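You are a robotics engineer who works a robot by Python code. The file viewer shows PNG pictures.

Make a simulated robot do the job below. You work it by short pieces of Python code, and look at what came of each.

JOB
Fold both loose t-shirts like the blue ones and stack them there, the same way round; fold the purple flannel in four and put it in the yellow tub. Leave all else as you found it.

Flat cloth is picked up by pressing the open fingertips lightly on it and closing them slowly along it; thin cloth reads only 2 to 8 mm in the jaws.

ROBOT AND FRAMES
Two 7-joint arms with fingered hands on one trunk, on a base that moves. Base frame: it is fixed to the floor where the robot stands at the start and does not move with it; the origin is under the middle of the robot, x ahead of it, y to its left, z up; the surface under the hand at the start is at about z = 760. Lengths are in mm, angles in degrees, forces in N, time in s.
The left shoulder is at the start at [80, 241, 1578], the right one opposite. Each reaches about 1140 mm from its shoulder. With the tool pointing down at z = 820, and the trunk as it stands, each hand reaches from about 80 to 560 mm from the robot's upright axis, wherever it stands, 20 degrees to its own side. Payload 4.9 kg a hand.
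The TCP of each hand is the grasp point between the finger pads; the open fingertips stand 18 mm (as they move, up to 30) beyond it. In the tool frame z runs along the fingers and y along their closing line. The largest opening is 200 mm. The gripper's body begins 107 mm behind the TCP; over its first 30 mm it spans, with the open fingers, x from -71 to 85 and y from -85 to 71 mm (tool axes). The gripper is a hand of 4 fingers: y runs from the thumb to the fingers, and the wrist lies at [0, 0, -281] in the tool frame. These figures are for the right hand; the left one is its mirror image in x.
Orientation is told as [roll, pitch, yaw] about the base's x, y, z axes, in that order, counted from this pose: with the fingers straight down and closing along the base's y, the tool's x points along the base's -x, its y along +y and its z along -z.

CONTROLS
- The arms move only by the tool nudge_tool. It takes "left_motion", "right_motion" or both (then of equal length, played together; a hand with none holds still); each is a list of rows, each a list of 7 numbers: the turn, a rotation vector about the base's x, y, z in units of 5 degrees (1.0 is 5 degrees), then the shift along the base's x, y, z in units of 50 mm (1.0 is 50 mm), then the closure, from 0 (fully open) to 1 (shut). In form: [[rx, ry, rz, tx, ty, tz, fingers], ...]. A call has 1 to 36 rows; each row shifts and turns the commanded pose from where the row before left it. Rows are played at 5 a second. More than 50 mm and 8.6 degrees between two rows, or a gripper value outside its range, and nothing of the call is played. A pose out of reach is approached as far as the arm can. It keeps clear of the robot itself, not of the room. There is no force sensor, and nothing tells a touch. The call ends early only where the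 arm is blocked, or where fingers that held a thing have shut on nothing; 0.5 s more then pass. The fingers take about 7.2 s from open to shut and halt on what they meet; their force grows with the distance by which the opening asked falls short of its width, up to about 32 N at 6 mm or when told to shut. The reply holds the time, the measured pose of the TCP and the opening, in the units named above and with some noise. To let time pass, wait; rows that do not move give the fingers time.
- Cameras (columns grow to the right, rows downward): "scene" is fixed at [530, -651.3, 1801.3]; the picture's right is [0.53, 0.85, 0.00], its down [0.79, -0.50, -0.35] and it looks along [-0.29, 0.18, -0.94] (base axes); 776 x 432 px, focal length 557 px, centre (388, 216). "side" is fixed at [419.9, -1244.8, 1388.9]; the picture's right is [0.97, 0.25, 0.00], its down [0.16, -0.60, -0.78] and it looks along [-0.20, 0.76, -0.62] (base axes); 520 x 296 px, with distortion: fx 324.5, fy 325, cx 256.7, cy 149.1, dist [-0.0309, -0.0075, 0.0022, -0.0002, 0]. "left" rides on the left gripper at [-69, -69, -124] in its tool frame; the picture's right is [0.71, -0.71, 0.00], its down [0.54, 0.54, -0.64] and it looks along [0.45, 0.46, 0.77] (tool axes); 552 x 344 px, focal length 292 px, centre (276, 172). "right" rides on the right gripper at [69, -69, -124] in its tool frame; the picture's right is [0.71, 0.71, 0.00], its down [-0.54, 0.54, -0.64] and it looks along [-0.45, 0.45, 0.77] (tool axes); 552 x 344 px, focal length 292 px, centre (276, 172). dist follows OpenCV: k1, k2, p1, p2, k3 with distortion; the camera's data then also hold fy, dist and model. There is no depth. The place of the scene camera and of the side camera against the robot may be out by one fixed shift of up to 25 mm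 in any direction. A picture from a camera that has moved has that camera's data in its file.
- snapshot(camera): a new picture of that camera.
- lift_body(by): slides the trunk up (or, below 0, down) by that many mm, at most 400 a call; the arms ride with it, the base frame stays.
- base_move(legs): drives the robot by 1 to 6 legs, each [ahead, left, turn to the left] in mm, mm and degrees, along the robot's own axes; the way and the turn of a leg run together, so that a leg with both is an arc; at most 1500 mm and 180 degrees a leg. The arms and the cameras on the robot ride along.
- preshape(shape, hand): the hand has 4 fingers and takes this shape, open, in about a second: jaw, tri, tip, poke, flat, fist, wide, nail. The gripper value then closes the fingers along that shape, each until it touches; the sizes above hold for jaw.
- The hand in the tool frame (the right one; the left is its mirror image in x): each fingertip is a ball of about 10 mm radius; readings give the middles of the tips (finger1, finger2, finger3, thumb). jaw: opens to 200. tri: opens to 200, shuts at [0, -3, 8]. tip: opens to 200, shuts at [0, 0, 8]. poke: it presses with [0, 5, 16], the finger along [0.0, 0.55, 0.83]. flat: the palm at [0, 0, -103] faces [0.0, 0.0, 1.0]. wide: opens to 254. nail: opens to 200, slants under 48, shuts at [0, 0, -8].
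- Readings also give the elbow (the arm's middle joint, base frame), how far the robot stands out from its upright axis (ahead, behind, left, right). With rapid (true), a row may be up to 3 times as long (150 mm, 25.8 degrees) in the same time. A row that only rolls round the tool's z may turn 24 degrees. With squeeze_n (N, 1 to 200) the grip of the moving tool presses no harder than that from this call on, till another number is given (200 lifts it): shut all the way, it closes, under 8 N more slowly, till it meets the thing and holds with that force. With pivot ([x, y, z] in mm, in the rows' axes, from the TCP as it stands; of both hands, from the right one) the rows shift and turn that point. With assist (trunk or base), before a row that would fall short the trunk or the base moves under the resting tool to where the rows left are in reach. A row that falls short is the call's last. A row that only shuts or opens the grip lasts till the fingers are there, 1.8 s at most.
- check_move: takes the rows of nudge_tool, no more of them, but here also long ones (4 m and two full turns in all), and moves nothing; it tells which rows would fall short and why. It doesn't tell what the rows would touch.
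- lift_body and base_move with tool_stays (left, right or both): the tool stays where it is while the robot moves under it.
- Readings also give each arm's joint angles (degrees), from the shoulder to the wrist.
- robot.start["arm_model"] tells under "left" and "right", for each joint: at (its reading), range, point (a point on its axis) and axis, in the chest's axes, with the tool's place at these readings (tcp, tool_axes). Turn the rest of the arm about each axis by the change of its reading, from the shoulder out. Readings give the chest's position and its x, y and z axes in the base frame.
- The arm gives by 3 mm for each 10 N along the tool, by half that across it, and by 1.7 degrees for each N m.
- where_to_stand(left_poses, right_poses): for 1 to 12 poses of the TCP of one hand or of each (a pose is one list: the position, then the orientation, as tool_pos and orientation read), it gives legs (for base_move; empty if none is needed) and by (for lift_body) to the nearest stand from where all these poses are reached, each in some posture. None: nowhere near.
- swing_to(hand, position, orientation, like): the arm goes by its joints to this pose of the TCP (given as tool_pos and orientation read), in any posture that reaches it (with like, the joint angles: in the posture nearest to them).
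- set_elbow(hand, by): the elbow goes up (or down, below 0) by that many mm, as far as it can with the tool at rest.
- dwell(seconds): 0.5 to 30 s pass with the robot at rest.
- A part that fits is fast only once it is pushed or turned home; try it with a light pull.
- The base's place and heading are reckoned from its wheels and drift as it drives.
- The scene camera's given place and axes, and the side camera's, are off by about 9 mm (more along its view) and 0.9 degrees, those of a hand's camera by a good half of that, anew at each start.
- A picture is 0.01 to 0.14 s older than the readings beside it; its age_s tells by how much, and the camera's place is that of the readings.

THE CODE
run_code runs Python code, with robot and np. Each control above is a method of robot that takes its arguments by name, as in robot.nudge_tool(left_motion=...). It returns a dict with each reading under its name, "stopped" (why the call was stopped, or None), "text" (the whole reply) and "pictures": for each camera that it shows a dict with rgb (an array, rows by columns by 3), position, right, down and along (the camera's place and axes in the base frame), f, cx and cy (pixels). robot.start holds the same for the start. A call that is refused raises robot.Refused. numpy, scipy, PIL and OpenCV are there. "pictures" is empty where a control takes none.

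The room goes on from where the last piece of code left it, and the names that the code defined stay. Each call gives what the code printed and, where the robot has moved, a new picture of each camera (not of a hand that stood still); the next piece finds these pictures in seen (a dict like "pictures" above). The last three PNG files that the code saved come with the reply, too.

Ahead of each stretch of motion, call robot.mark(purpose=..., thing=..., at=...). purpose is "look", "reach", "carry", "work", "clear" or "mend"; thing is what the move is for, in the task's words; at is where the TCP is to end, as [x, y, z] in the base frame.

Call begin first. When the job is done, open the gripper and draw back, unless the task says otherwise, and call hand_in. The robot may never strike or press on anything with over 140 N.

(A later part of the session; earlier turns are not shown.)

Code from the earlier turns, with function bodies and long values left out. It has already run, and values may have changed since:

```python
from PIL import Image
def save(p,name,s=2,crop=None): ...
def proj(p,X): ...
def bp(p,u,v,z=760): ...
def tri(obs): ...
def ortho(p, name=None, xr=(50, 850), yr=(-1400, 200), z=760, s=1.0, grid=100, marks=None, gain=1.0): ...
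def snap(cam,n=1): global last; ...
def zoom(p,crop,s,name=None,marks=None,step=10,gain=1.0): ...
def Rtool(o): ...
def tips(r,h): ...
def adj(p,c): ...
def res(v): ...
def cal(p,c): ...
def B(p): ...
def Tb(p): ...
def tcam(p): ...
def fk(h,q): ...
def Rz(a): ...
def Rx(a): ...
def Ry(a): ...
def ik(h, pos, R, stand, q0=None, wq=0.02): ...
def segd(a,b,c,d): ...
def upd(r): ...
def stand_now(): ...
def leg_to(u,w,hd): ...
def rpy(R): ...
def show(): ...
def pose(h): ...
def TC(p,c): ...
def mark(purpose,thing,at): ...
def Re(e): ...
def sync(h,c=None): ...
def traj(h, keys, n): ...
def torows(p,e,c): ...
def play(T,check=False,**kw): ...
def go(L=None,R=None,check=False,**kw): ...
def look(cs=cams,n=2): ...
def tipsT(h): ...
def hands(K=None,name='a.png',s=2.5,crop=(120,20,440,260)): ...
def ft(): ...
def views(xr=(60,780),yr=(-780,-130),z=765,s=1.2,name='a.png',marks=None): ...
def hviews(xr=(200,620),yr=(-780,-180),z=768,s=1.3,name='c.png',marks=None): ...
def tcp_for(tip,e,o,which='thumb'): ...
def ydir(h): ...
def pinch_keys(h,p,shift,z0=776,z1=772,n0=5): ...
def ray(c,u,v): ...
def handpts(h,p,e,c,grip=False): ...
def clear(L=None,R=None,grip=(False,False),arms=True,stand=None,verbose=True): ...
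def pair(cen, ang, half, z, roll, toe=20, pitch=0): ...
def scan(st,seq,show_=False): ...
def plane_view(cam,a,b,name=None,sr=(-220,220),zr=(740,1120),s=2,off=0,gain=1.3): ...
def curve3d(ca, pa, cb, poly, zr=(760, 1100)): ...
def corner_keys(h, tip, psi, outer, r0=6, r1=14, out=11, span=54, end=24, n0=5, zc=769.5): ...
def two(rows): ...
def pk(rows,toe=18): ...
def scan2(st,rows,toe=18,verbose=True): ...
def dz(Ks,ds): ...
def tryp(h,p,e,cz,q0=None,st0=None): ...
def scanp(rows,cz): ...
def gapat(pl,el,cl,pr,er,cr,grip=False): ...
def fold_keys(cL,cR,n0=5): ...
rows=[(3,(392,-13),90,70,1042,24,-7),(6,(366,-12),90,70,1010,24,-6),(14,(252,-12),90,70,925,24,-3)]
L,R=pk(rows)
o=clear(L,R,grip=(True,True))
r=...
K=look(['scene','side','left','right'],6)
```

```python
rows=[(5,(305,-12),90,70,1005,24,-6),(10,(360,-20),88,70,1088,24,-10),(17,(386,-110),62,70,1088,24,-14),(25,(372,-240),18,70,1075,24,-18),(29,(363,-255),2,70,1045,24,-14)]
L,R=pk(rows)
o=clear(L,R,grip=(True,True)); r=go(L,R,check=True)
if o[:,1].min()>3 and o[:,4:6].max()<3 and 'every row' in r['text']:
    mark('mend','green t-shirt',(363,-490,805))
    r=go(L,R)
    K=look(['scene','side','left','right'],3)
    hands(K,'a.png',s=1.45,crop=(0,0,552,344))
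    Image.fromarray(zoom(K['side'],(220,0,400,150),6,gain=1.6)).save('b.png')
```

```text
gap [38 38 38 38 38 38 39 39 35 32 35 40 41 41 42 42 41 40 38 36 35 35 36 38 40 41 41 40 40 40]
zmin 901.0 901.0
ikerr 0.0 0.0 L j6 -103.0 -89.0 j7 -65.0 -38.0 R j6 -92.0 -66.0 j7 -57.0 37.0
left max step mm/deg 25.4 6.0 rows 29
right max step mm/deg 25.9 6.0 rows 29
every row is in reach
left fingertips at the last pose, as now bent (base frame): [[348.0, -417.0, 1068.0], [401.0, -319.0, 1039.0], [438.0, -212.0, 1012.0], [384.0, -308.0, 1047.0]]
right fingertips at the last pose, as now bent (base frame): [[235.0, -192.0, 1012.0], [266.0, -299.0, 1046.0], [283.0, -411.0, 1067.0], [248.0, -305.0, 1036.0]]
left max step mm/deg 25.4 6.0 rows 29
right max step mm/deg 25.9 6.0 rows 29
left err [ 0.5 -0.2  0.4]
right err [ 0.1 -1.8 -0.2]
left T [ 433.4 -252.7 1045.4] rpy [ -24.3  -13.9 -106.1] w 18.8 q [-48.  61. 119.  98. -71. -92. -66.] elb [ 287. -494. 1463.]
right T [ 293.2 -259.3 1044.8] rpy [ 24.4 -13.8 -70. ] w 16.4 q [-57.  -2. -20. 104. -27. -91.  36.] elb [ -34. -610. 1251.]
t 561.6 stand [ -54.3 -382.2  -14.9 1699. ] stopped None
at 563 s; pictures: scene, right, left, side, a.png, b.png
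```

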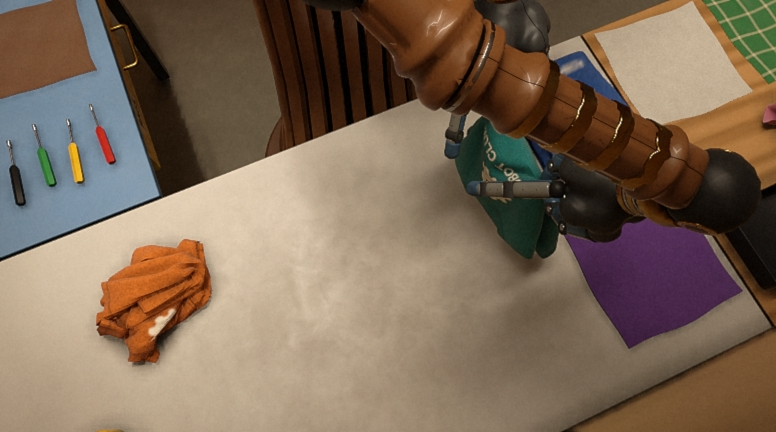

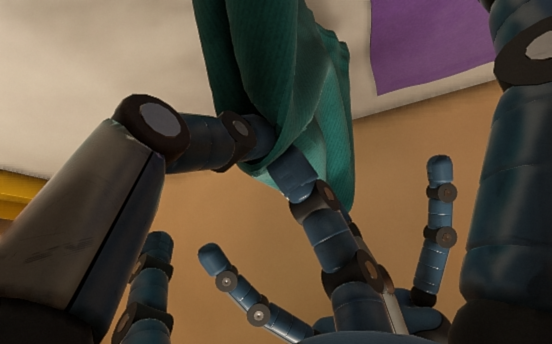

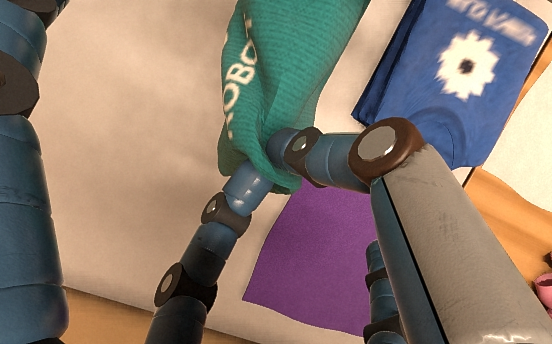

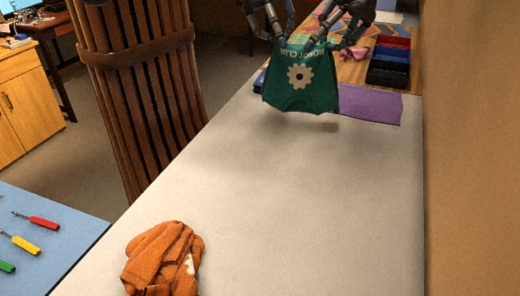

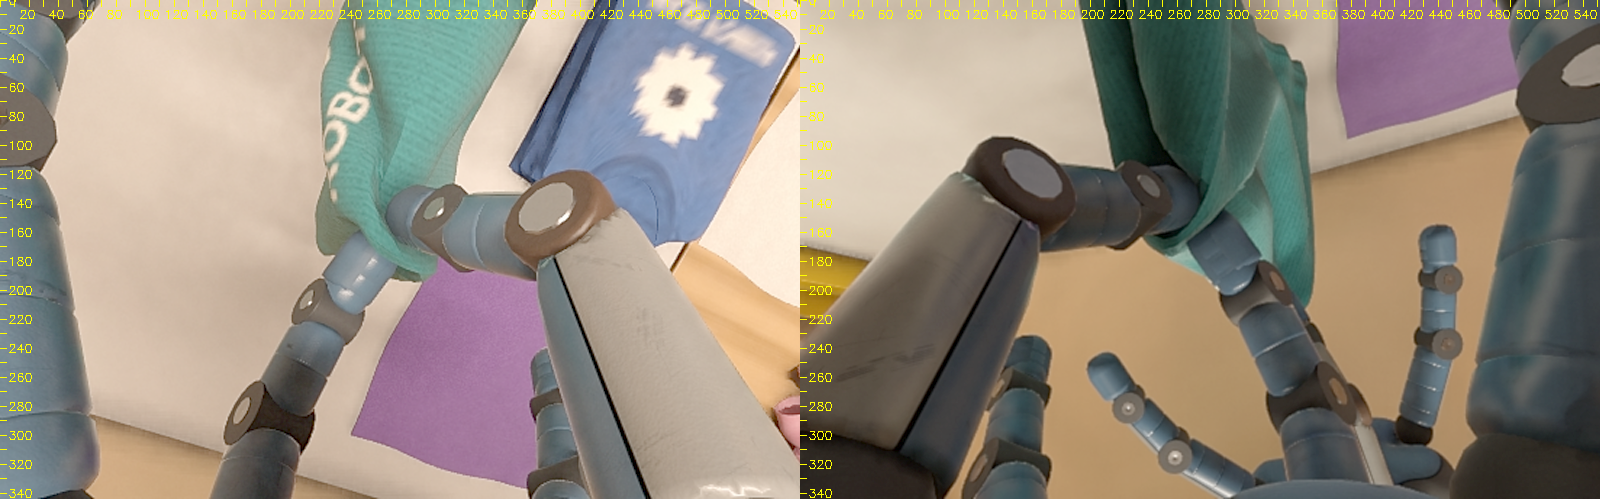

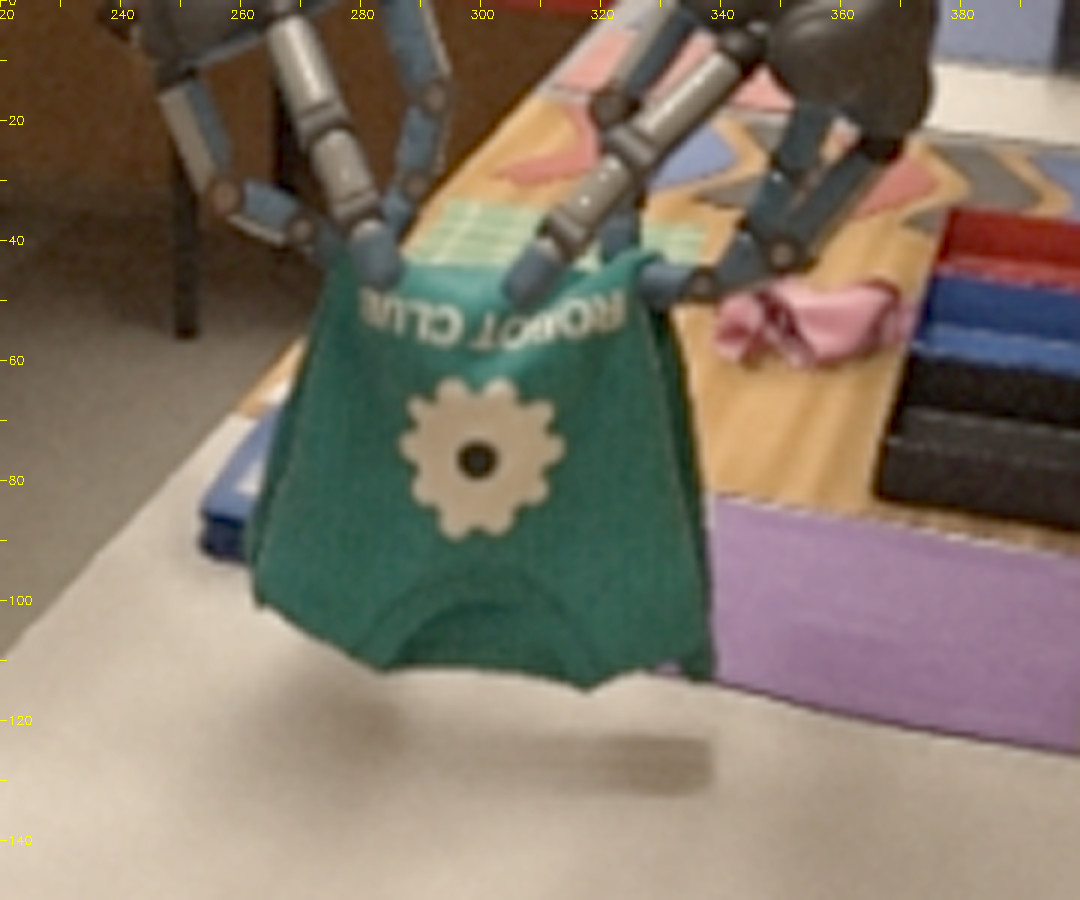

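```python
rows=[(4,(363,-275),1,70,1005,24,-12),(11,(363,-385),0,70,905,24,-6),(18,(363,-500),0,70,803,24,0)]
L,R=pk(rows)
o=clear(L,R,grip=(True,True)); r=go(L,R,check=True)
if o[:,1].min()>3 and o[:,4:6].max()<3 and 'every row' in r['text']:
    r=go(L,R)
    K=look(['scene','side','left','right'],3)
    hands(K,'a.png',s=1.45,crop=(0,0,552,344))
    Image.fromarray(zoom(K['side'],(210,60,370,190),6.5,gain=1.6)).save('b.png')
```

```text
gap [40 40 40 39 39 39 39 39 39 39 39 38 38 38 38 38 38 38 38]
zmin 780.0 780.0
ikerr 0.5 0.0 L j6 -92.0 -65.0 j7 -66.0 9.0 R j6 -92.0 -42.0 j7 16.0 38.0
left max step mm/deg 29.1 1.1 rows 18
right max step mm/deg 29.1 1.1 rows 18
left hand would fall short: row 18 (row 18: the arm is stretched; short by 6.0 mm and 0.0 degrees; the last pose is in reach with the trunk moved by -100.0 mm; with assist the robot looks for a place from which the rows are in reach)
left fingertips at the last pose, as now bent (base frame): [[310.0, -662.0, 798.0], [369.0, -562.0, 797.0], [411.0, -454.0, 798.0], [350.0, -553.0, 804.0]]
right fingertips at the last pose, as now bent (base frame): [[206.0, -427.0, 797.0], [232.0, -538.0, 803.0], [247.0, -655.0, 797.0], [215.0, -542.0, 793.0]]
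at 563 s; pictures: scene, side
```

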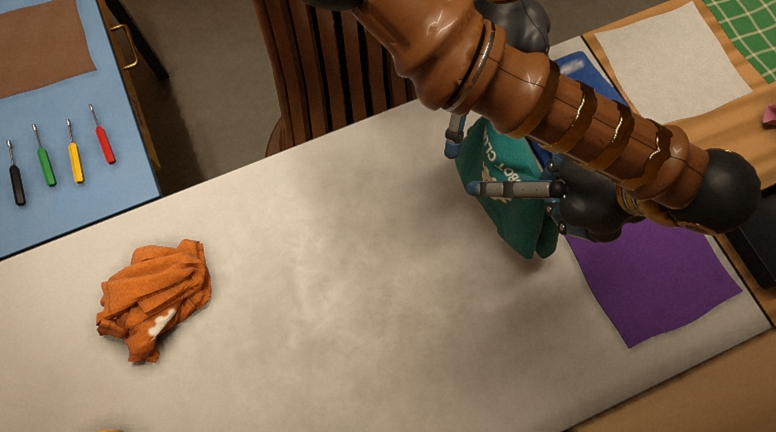

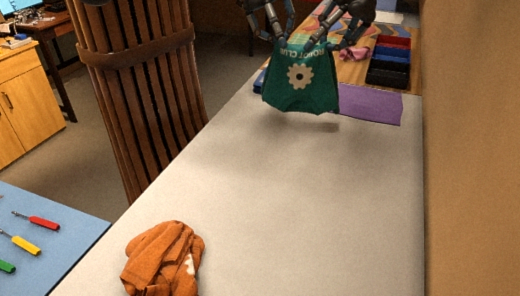

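```python
L,R=pk(rows[:2]); r=go(L,R)
r=upd(robot.set_elbow(hand='left',by=-200)); show(); print(r['text'][:300]); sync('left')
L,R=pk([(8,(363,-495),0,70,803,22,0)])
o=clear(L,R,grip=(True,True)); r=go(L,R,check=True)
if o[:,1].min()>3 and o[:,4:6].max()<3 and 'every row' in r['text']:
    r=go(L,R)
K=look(['scene','side','left','right'],3)
hands(K,'a.png',s=1.45,crop=(0,0,552,344))
Image.fromarray(zoom(K['side'],(210,60,370,190),6.5,gain=1.6)).save('b.png')
```

```text
left max step mm/deg 28.7 1.2 rows 11
right max step mm/deg 28.3 1.2 rows 11
left err [ 1.  -0.2  0.1]
right err [ 0.4 -0.9 -0.1]
left T [ 434.  -385.2  905.1] rpy [ -23.9   -6.2 -107.9] w 18.8 q [-54.  55. 122.  72. -71. -76. -37.] elb [ 242. -489. 1425.]
right T [ 293.4 -385.9  904.9] rpy [ 24.2  -6.2 -71.9] w 16.4 q [-54. -16.  -6.  98. -20. -64.  31.] elb [-110. -685. 1258.]
t 566.1 stand [ -54.3 -382.2  -14.9 1698.9] stopped None
left T [ 434.1 -384.5  905.3] rpy [ -24.2   -5.8 -108.2] w 18.8 q [ -40.   12.   36.   71.   -1. -105.    1.] elb [ 175. -258. 1268.]
right T [ 293.4 -385.2  904.3] rpy [ 24.2  -6.3 -71.9] w 16.4 q [-54. -16.  -6.  98. -20. -64.  31.] elb [-110. -685. 1258.]
t 569.6 stand [ -54.3 -382.2  -14.9 1698.6] stopped None
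t: 569.6
left_tool_pos: [379.0, -444.3, 905.3]
left_orientation: [-24.2, -5.8, -115.9]
left_width: 18.8
left_shape: tip
left_fingertips: [[-116.6, 0.1, 6.8], [0.9, 9.3, 2.8], [114.7, 0.9, 5.9], [0.2, -13.3, 5.2]]
left_joint angles: [-39.7, 11.8, 36.2, 71.1, -0.8, -104.8, 1.0]
left_elbow: [139.0, -27
gap [39 39 39 39 39 39 39 39 39]
zmin 780.0 780.0
ikerr 0.0 0.0 L j6 -105.0 -77.0 j7 1.0 12.0 R j6 -64.0 -45.0 j7 16.0 32.0
left max step mm/deg 27.6 1.1 rows 8
right max step mm/deg 27.5 1.2 rows 8
every row is in reach
left fingertips at the last pose, as now bent (base frame): [[310.0, -658.0, 798.0], [369.0, -556.0, 797.0], [410.0, -450.0, 797.0], [350.0, -548.0, 803.0]]
right fingertips at the last pose, as now bent (base frame): [[206.0, -422.0, 797.0], [233.0, -533.0, 803.0], [247.0, -650.0, 797.0], [215.0, -537.0, 794.0]]
left max step mm/deg 27.6 1.1 rows 8
right max step mm/deg 27.5 1.2 rows 8
left err [-0.1 -1.  -0.7]
right err [-0.2 -0.4 -0.2]
left T [ 432.9 -496.   802.3] rpy [ -22.1   -0.4 -108.1] w 18.8 q [-33.  31.  31.  25. -13. -76.  12.] elb [ 275. -351. 1335.]
right T [ 292.8 -495.4  802.8] rpy [ 22.3   0.  -72.1] w 16.4 q [-53. -20.   8.  86.  -4. -45.  15.] elb [-127. -709. 1264.]
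t 572.0 stand [ -54.3 -382.2  -14.9 1698.5] stopped None
at 572 s; pictures: scene, right, left, side, a.png, b.png
```

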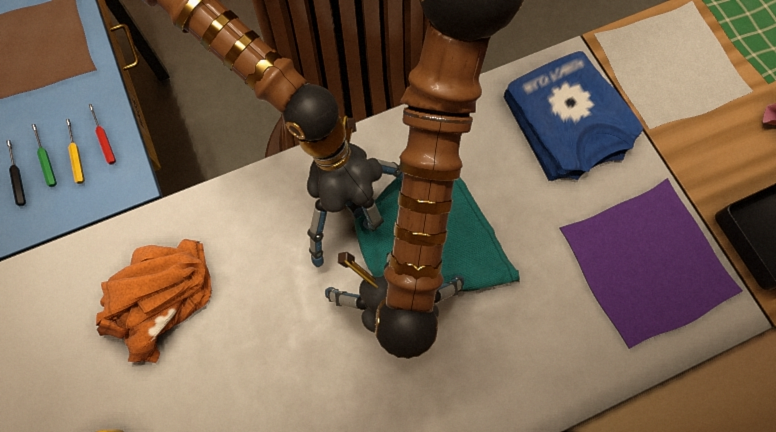

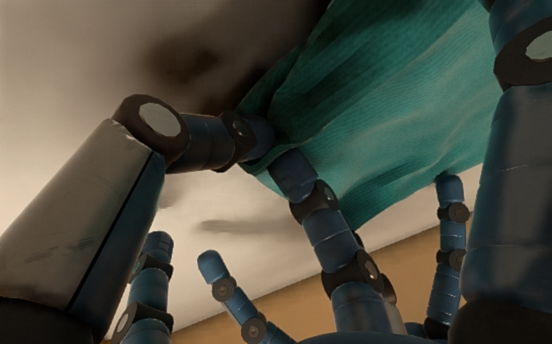

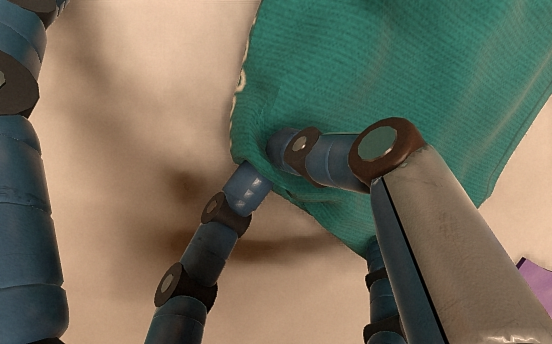

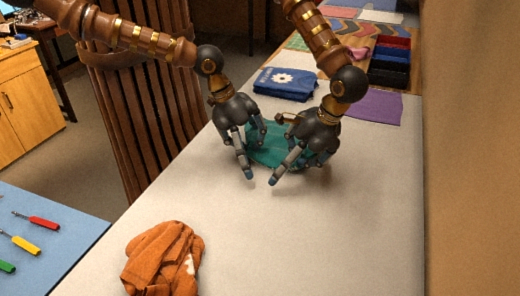

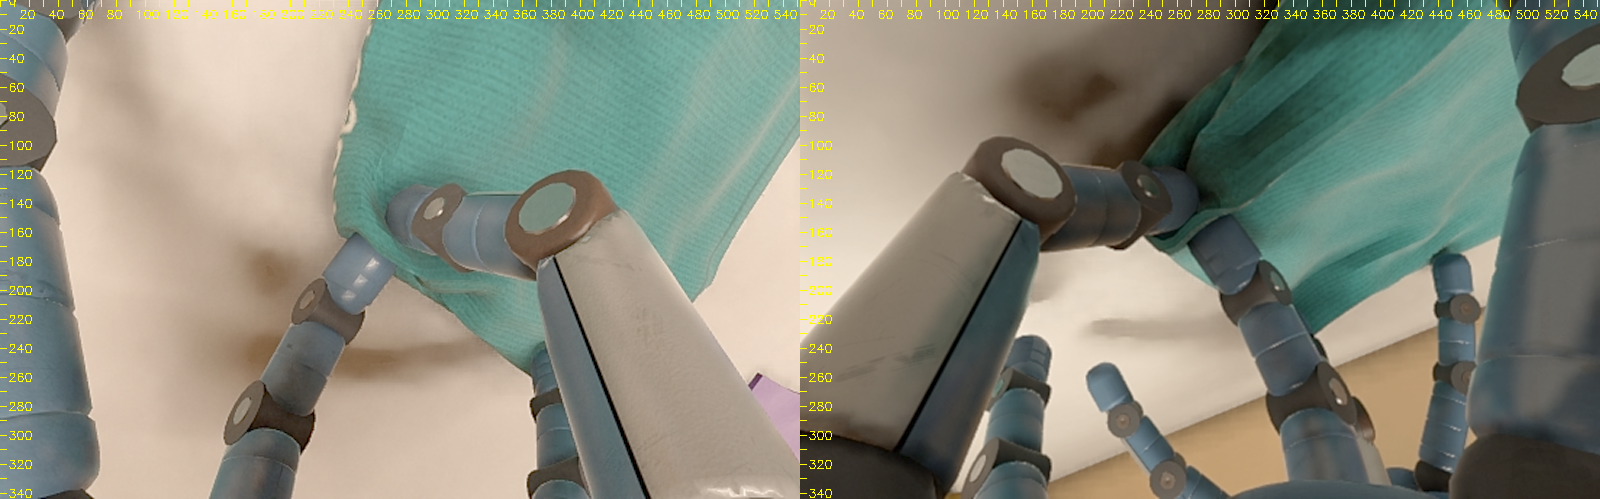

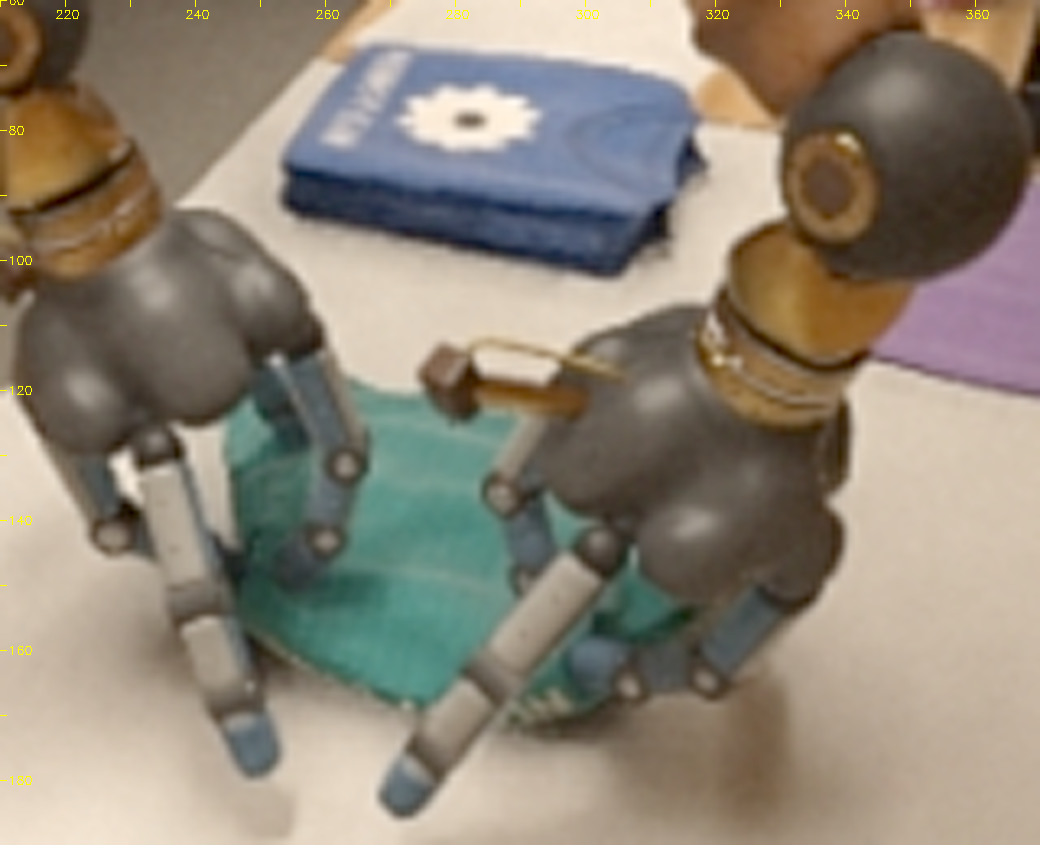

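```python
L=[(7,(448,-497,800),None,0.78),(10,(468,-500,812),None,None),(14,(478,-470,872),(-18,0,-100),0.80),(24,(470,-300,872),(-10,0,-68),0.83)]
R=[(7,(278,-497,800),None,0.78),(10,(258,-500,812),None,None),(14,(250,-470,872),(18,0,-80),0.80),(24,(255,-320,872),(10,0,-110),0.83)]
o=clear(L,R)
if o[:,1].min()>3 and o[:,4:6].max()<3:
    mark('mend','green t-shirt',(362,-300,872))
    r=go(L,R)
    K=look(['scene','side','left','right'],3)
    hands(K,'a.png',s=1.45,crop=(0,0,552,344))
    Image.fromarray(np.hstack([ortho(K['scene'],None,xr=(160,600),yr=(-600,-100),z=778,s=1.6,grid=50,gain=1.3),ortho(K['side'],None,xr=(160,600),yr=(-600,-100),z=778,s=1.6,grid=50,gain=1.3)])).save('c.png')
```

```text
gap [ 34  35  37  41  46  51  55  58  70  86  98 104 107 107 106 102  88  73  58  44  33  24  18  14  13]
zmin 769.0 769.0
ikerr 3.2 0.0 L j6 -92.0 -69.0 j7 11.0 36.0 R j6 -79.0 -45.0 j7 16.0 74.0
at 572 s; pictures: none, as the robot has not moved
```

```python
L=[(7,(448,-497,801),(-19,0,-108),0.78),(10,(468,-498,812),(-17,0,-108),None),(14,(478,-470,872),(-15,0,-100),0.80),(24,(470,-300,872),(-10,0,-68),0.83)]
R=[(7,(278,-497,801),(20,0,-72),0.78),(10,(258,-498,812),(18,0,-72),None),(14,(250,-470,872),(16,0,-80),0.80),(24,(255,-320,872),(10,0,-110),0.83)]
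o=clear(L,R)
if o[:,1].min()>3 and o[:,4:6].max()<3:
    mark('mend','green t-shirt',(362,-300,872))
    r=go(L,R)
    K=look(['scene','side','left','right'],3)
    hands(K,'a.png',s=1.45,crop=(0,0,552,344))
    Image.fromarray(np.hstack([ortho(K['scene'],None,xr=(160,600),yr=(-600,-100),z=778,s=1.6,grid=50,gain=1.3),ortho(K['side'],None,xr=(160,600),yr=(-600,-100),z=778,s=1.6,grid=50,gain=1.3)])).save('c.png')
```

```text
gap [ 34  35  37  41  45  49  51  52  63  77  88  93  98 100 100  90  79  66  53  42  32  24  18  14  13]
zmin 771.0 771.0
ikerr 0.0 0.0 L j6 -91.0 -75.0 j7 11.0 36.0 R j6 -79.0 -45.0 j7 16.0 74.0
left max step mm/deg 23.4 4.3 rows 24
right max step mm/deg 21.5 4.1 rows 24
left err [-0.3 -0.8 -0.2]
right err [ 0.1 -0.5 -0.4]
left T [ 469.7 -300.8  871.8] rpy [ -9.9   0.  -67.9] w 34.4 q [-39.   0.  39.  81.   6. -89.  37.] elb [ 125. -183. 1252.]
right T [ 255.1 -320.5  871.6] rpy [  10.3    0.1 -110.1] w 34.8 q [-46.  -5. -20.  86. -12. -78.  73.] elb [ -45. -623. 1250.]
t 577.9 stand [ -54.3 -382.2  -14.9 1698.5] stopped None
at 578 s; pictures: scene, right, left, side, a.png, c.png
```

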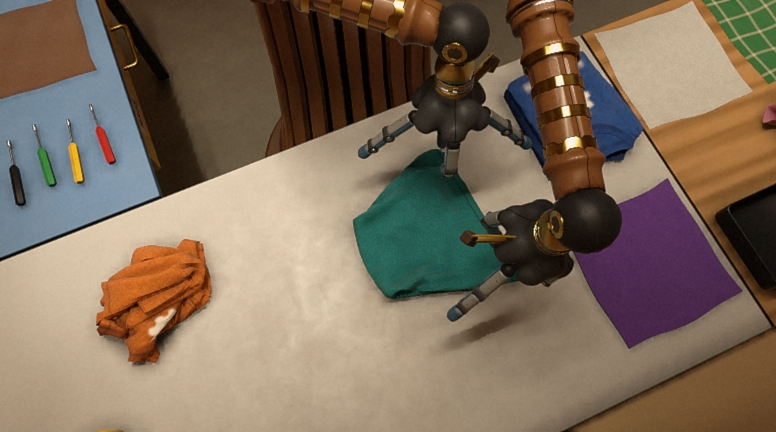

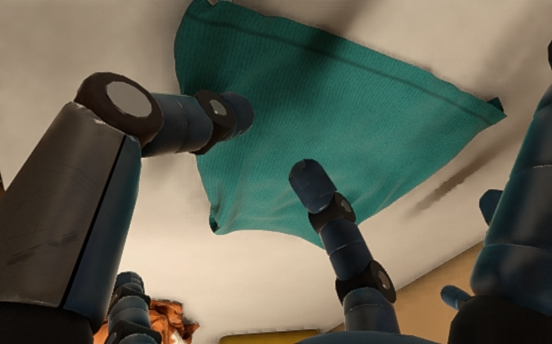

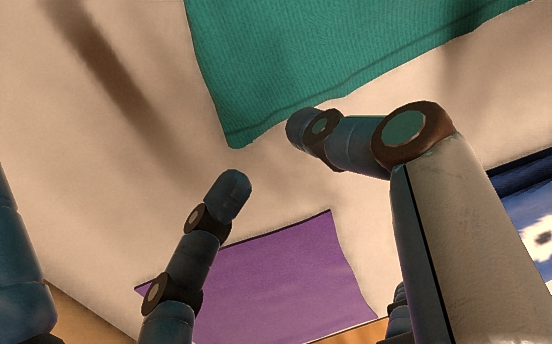

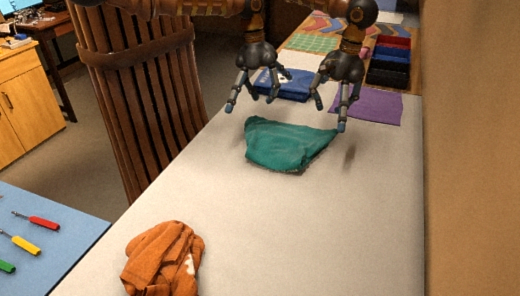

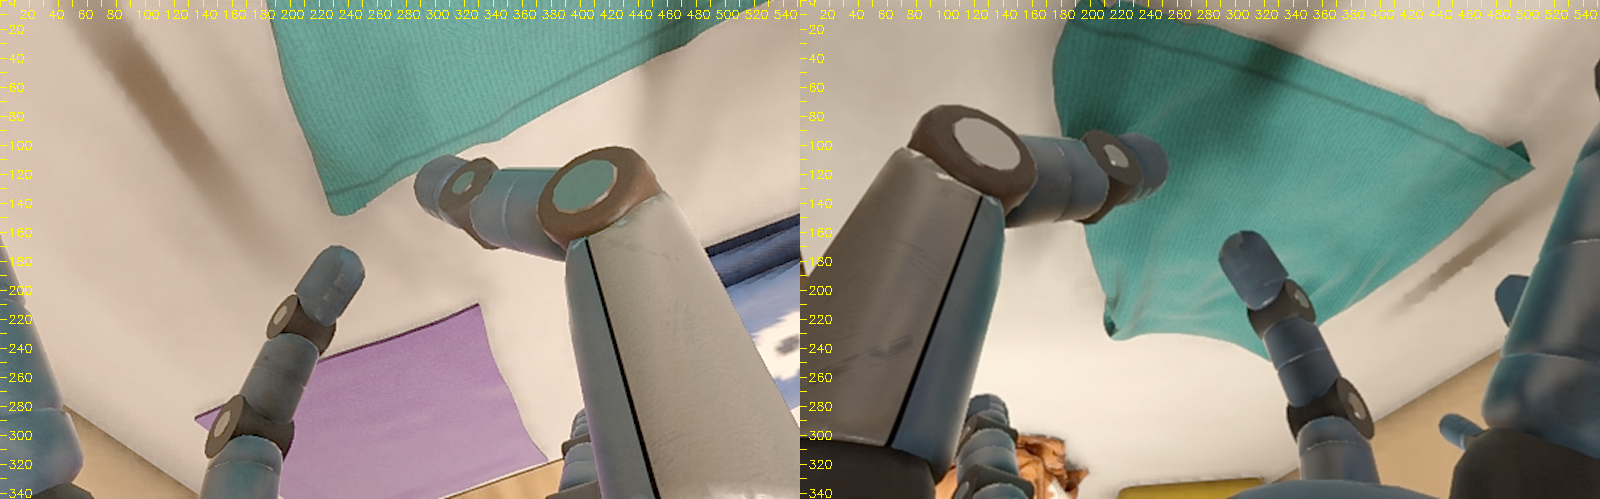

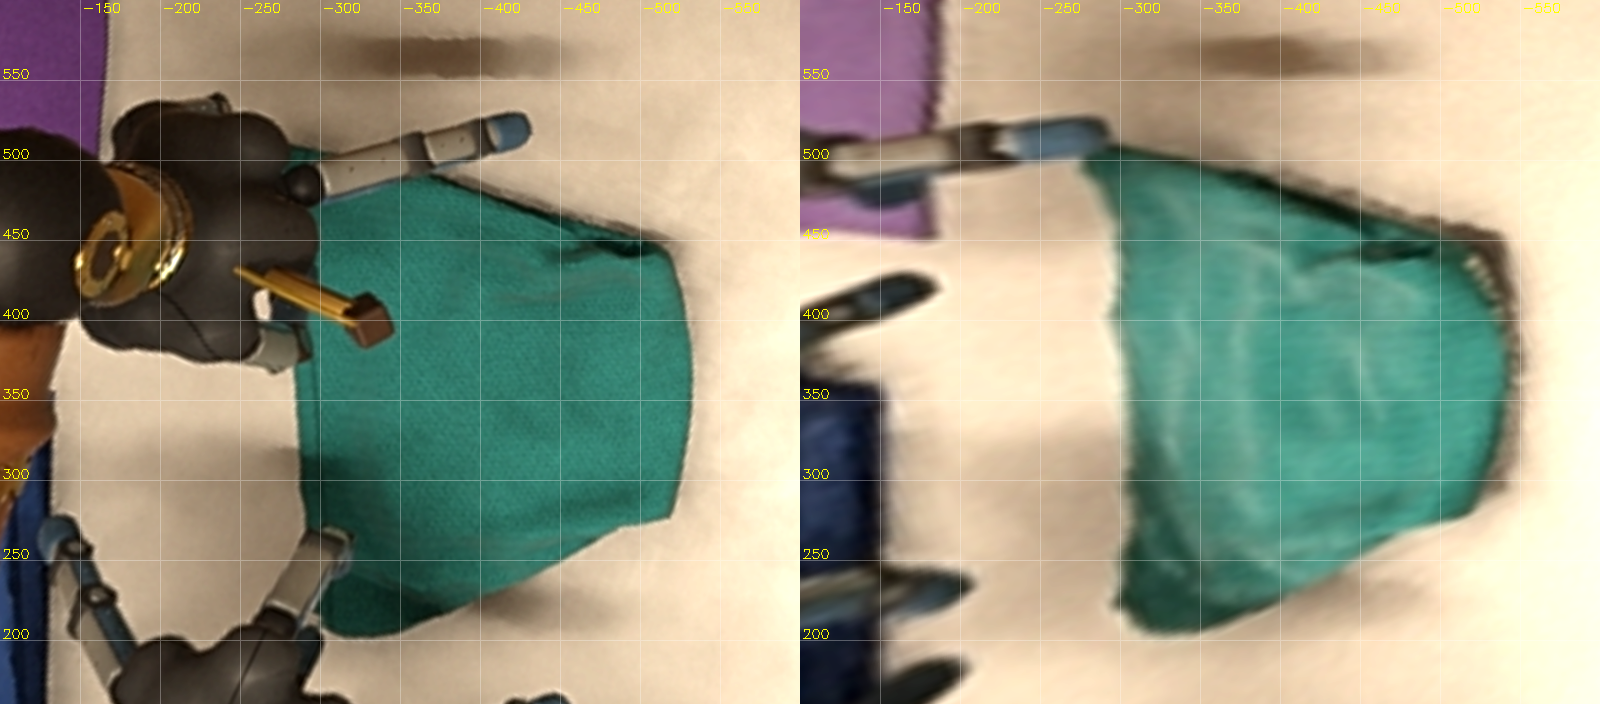

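```python
tl=tri([(K['left'],234,147),(K['right'],506,115)]); print(tl, bp(K['left'],234,147,772), bp(K['right'],200,0,772), bp(K['right'],175,40,772))
a=corner_keys('left',(510,-268),-48,'f2',span=48,end=19); b=corner_keys('right',(209,-303),-132,'thumb',span=46,end=17)
L=[(8,a[0][1]+np.array([0,0,60]),(-6,0,-48),0.86)]; R=[(8,b[0][1]+np.array([0,0,60]),(6,0,-132),0.87)]
o=clear(L,R)
if o[:,1].min()>3 and o[:,4:6].max()<3:
    r=go(L,R)
    K=look(['scene','side','left','right'],4)
    hands(K,'a.png',s=2.2,crop=(100,0,450,260))
```

```text
(array([ 501.6, -274.5,  774.8]), [1.030669229632185, 1.0306692296322026]) [ 501.7 -274.2  772. ] [ 205.4 -292.5  772. ] [ 196.4 -323.1  772. ]
gap [13 13 14 16 18 21 23 26 26]
zmin 818.0 818.0
ikerr 0.0 0.0 L j6 -89.0 -81.0 j7 36.0 51.0 R j6 -79.0 -78.0 j7 74.0 99.0
left max step mm/deg 9.2 3.7 rows 8
right max step mm/deg 9.2 4.1 rows 8
left err [-0.6 -0.5 -0.8]
right err [ 0.4 -0.2 -0.6]
left T [ 500.4 -276.6  839.7] rpy [ -6.1  -0.2 -48. ] w 29.2 q [-36.   2.  41.  76.   4. -81.  51.] elb [ 134. -190. 1253.]
right T [ 217.7 -310.5  839.8] rpy [   6.2    0.  -131.9] w 26.0 q [-46.  -3. -23.  80.  -8. -78.  97.] elb [ -37. -614. 1250.]
t 580.1 stand [ -54.3 -382.2  -14.9 1698.5] stopped None
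at 580 s; pictures: scene, right, left, side, a.png
```

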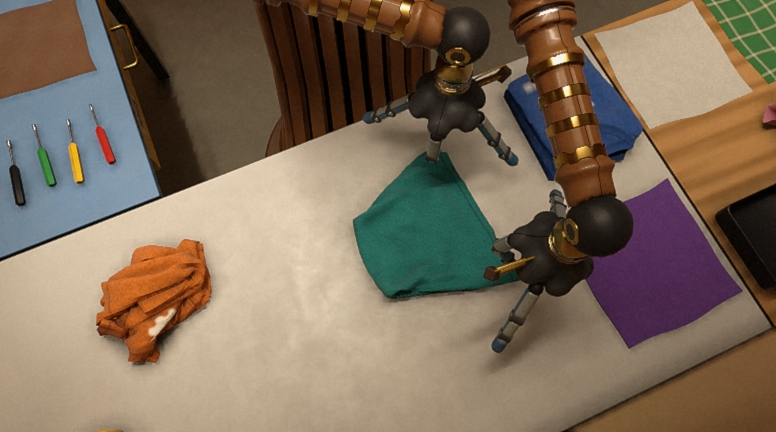

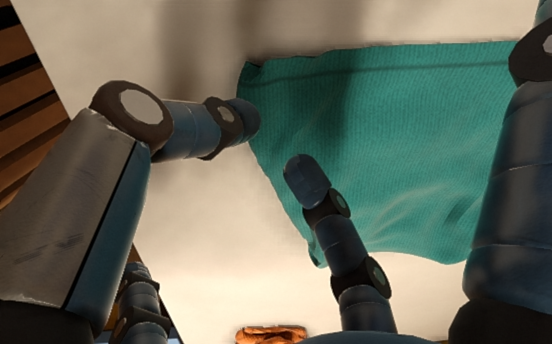

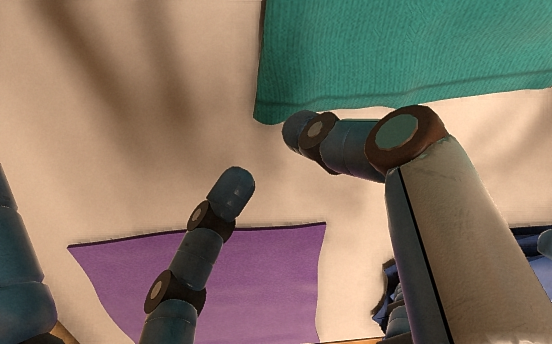

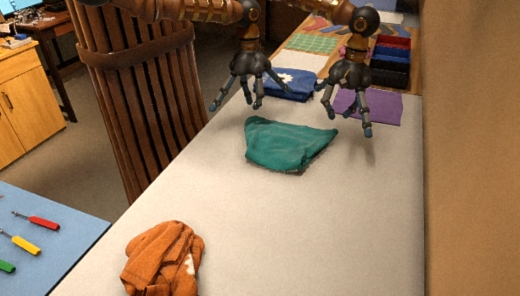

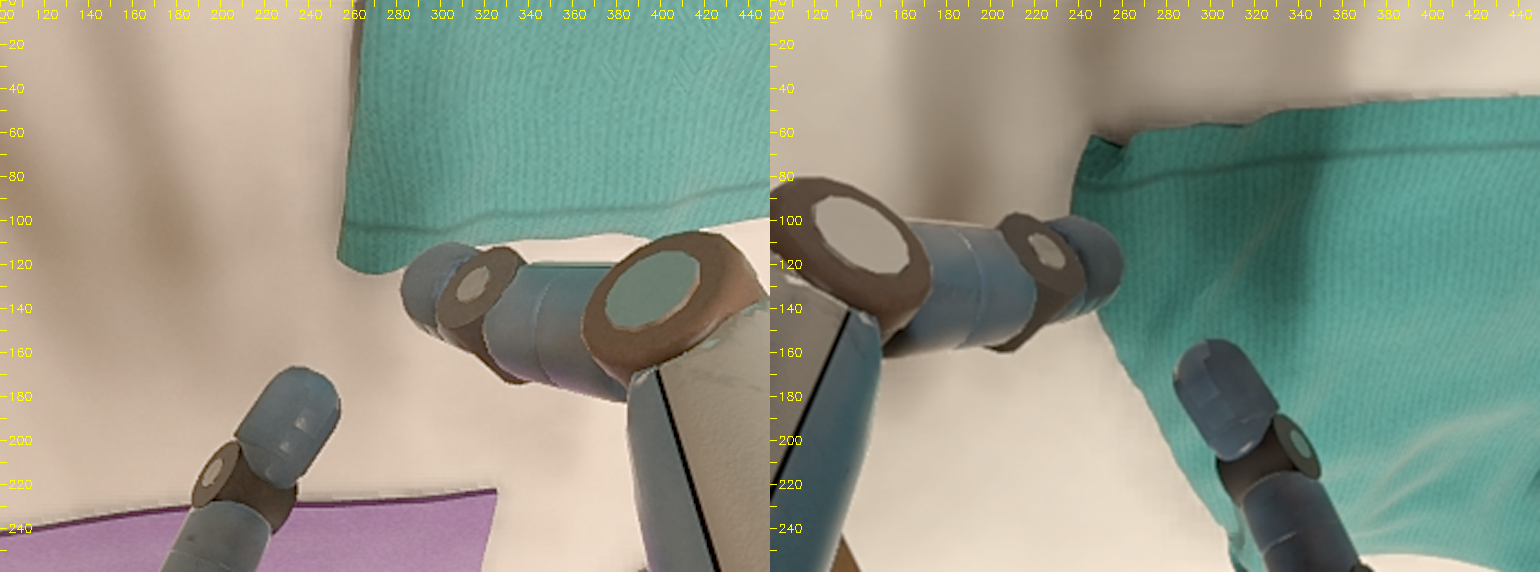

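```python
tl=bp(K['left'],256,120,771); tr=bp(K['right'],245,62,768); print(tl,tr)
L=corner_keys('left',tl[:2],-48,'f2',span=50,end=20,n0=4); R=corner_keys('right',tr[:2],-132,'thumb',span=48,end=18,n0=4)
pl=L[2][1]; pr=R[2][1]
L+=[(23,pl+np.array([8,-15,80]),(-6,0,-58),None)]; R+=[(23,pr+np.array([-4,-10,80]),(6,0,-122),None)]
o=clear(L,R); print(pl,pr)
if o[:,1].min()>3 and o[:,4:6].max()<3:
    r=go(L,R,squeeze_n=9)
    K=look(['scene','side','left','right'],2); print(tipsT('left'),tipsT('right'))
    hands(K,'a.png',s=1.45,crop=(0,0,552,344))
```

```text
[ 504.9 -273.6  771. ] [ 204.5 -290.3  768. ]
gap [26 30 38 49 55 56 57 58 56 53 49 47 46 46 46 46 46 48 55 46 34 24 19 17]
zmin 755.0 755.0
ikerr 0.0 0.0 L j6 -84.0 -71.0 j7 42.0 51.0 R j6 -79.0 -69.0 j7 86.0 110.0
[ 483.5 -292.8  777.9] [ 224.4 -308.1  777.9]
left max step mm/deg 20.7 2.7 rows 23
right max step mm/deg 21.0 2.7 rows 23
left err [-0.3 -0.7 -0.7]
right err [-0.  -0.6 -0.5]
left T [ 491.3 -308.6  857.2] rpy [ -6.1  -0.3 -58. ] w 17.2 q [-42.   2.  42.  78.   4. -84.  47.] elb [ 130. -191. 1253.]
right T [ 220.4 -318.8  857.4] rpy [   6.3   -0.2 -122.3] w 17.6 q [-45.  -5. -22.  85.  -8. -80.  86.] elb [ -50. -623. 1250.]
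t 585.2 stand [ -54.3 -382.2  -14.9 1698.6] stopped None
[[ 552.  -406.   852.1]
 [ 497.4 -303.8  853. ]
 [ 429.3 -210.7  850. ]
 [ 480.1 -315.4  853.4]] [[ 283.5 -221.9  850.5]
 [ 227.8 -322.9  856.1]
 [ 159.2 -416.7  851.9]
 [ 212.2 -313.3  851.9]]
at 586 s; pictures: scene, right, left, side, a.png
```

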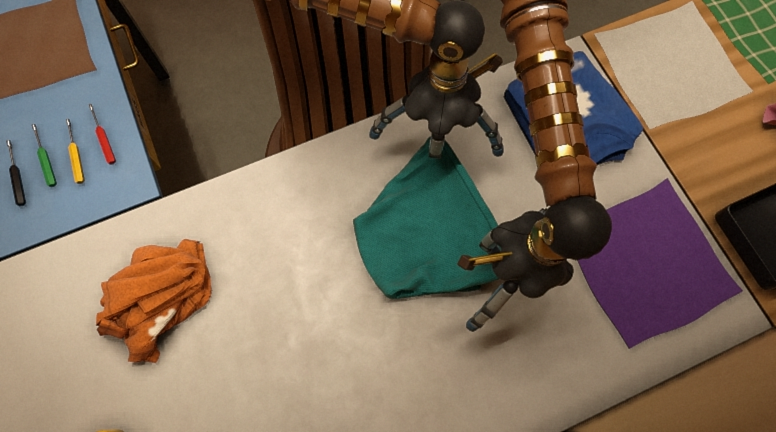

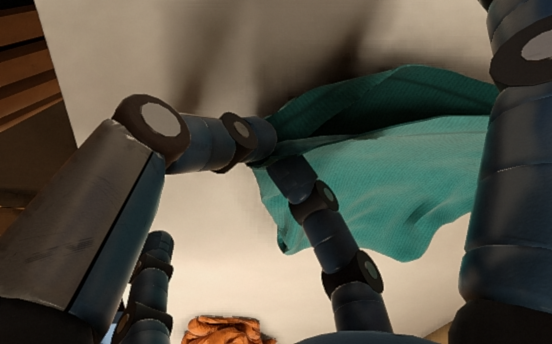

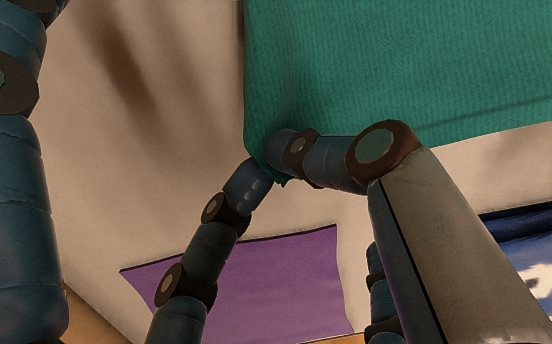

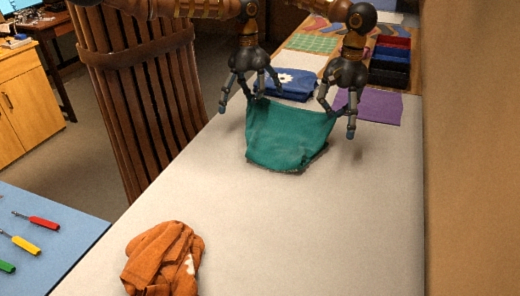

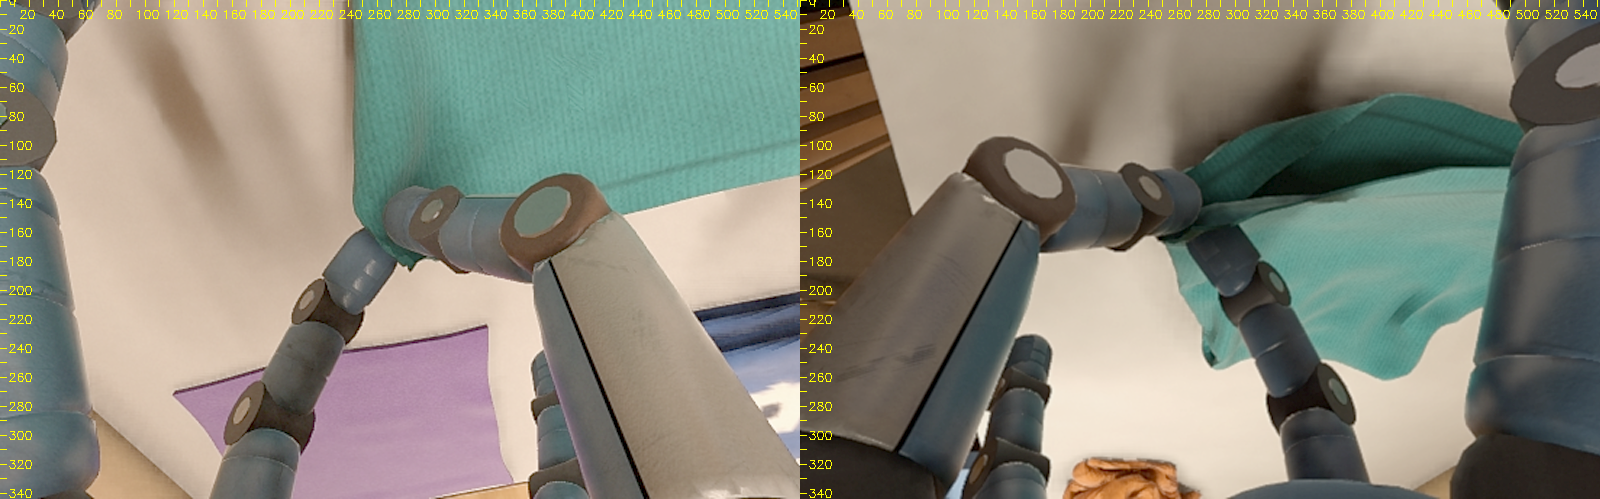

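```python
L=[(10,(503,-400,1030),(6,0,-98),None),(20,(508,-380,1200),(25,0,-133),None)]; R=[(10,(224,-400,1030),(8,0,-82),None),(20,(224,-380,1200),(15,0,-47),None)]
o=clear(L,R,grip=(True,True))
if o[:,1].min()>8 and o[:,4:6].max()<3:
    mark('mend','green t-shirt',(366,-380,1300))
    r=go(L,R)
    r=upd(robot.lift_body(by=100)); sync('left'); sync('right'); show()
    K=look(['scene','side','left','right'],2)
    Image.fromarray(K['side']['rgb']).resize((1560,888),Image.LANCZOS).save('b.png')
```

```text
gap [17 16 15 15 15 18 23 30 37 43 45 49 49 49 52 57 61 64 64 65 65]
zmin 837.0 837.0
ikerr 0.0 0.0 L j6 -101.0 -84.0 j7 -13.0 47.0 R j6 -112.0 -79.0 j7 0.0 86.0
left max step mm/deg 26.1 5.6 rows 20
right max step mm/deg 25.5 5.3 rows 20
left err [-0.8 -0.8 -0.6]
right err [ 1.2 -0.6 -0.4]
left T [ 507.2 -380.8 1199.4] rpy [  24.9   -0.3 -133.1] w 17.2 q [ -48.   -7.   39.  130.   12. -101.  -13.] elb [  98. -141. 1251.]
right T [ 225.2 -380.6 1199.6] rpy [ 15.    0.1 -47.3] w 16.8 q [ -54.  -13.   -3.  141.   -1. -112.   -0.] elb [ -90. -674. 1254.]
t 590.3 stand [ -54.3 -382.2  -14.9 1698.6] stopped None
left T [ 507.1 -381.1 1299. ] rpy [  24.9   -0.3 -133. ] w 17.2 q [ -49.   -7.   39.  130.   12. -101.  -13.] elb [  98. -140. 1352.]
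right T [ 224.4 -380.9 1299. ] rpy [ 14.9   0.1 -47.4] w 16.8 q [ -56.  -13.   -2.  140.   -1. -112.    0.] elb [ -90. -676. 1355.]
t 592.4 stand [ -54.4 -382.2  -14.9 1799.7] stopped None
at 594 s; pictures: scene, right, left, side, b.png
```

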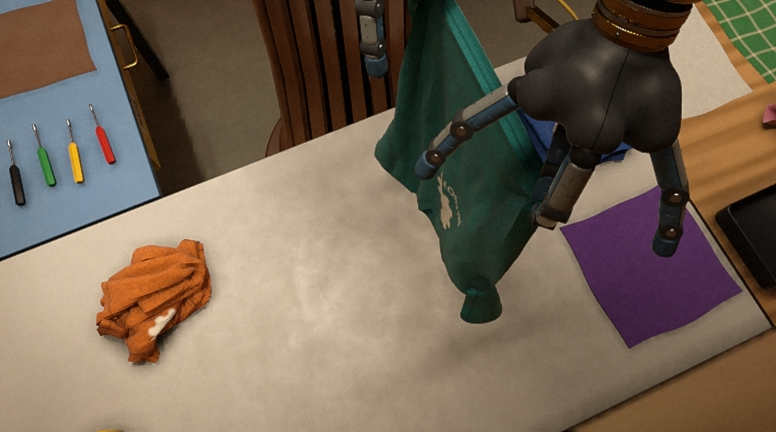

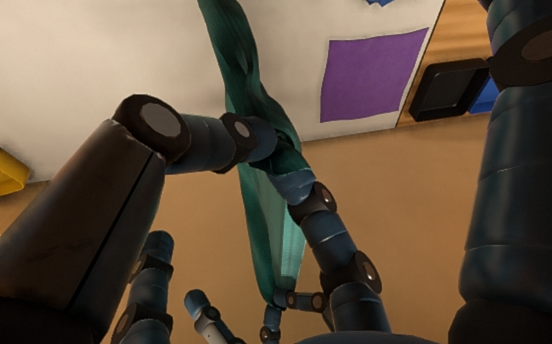

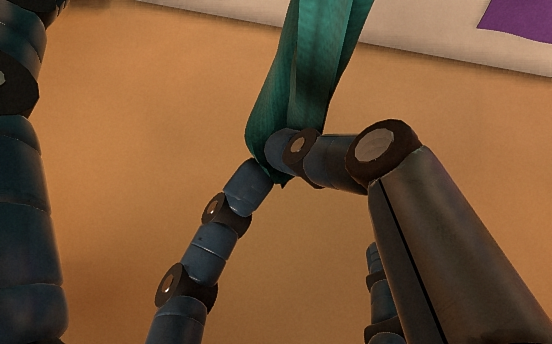

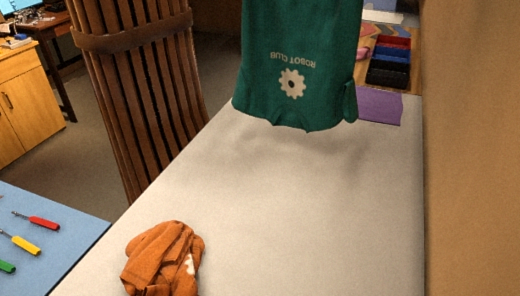

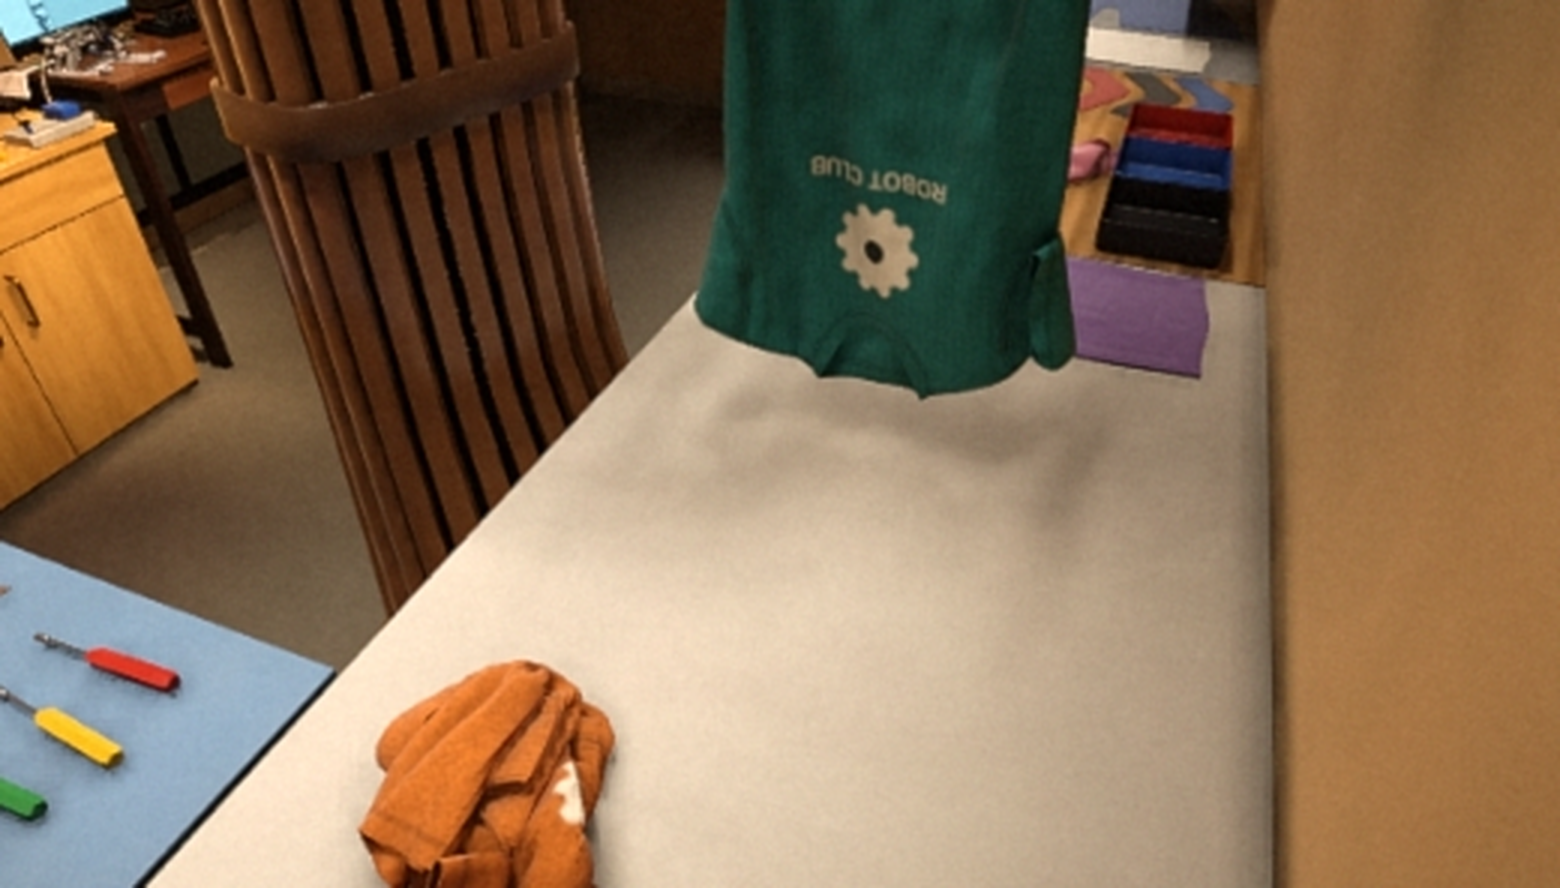

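```python
K=look(['scene','side','left','right'],5)
Image.fromarray(np.hstack([zoom(K['scene'],(360,110,540,340),4,gain=2.0),zoom(K['side'],(220,20,380,150),920/130,gain=2.2)[:920]])).save('a.png')
print(tri([(K['scene'],466,321),(K['side'],347,122)]),tri([(K['scene'],500,315),(K['side'],357,118)]),tri([(K['scene'],376,152),(K['side'],232,103)]))
```

```text
(array([ 543.8, -426.8,  906.5]), [4.457773339876061, 4.457773339875952]) (array([ 560.2, -369.2,  890.2]), [0.059751707266256664, 0.05975170726601649]) (array([ 212.3, -442.5,  901.2]), [4.774038967337591, 4.774038967337557])
at 594 s; pictures: a.png
```

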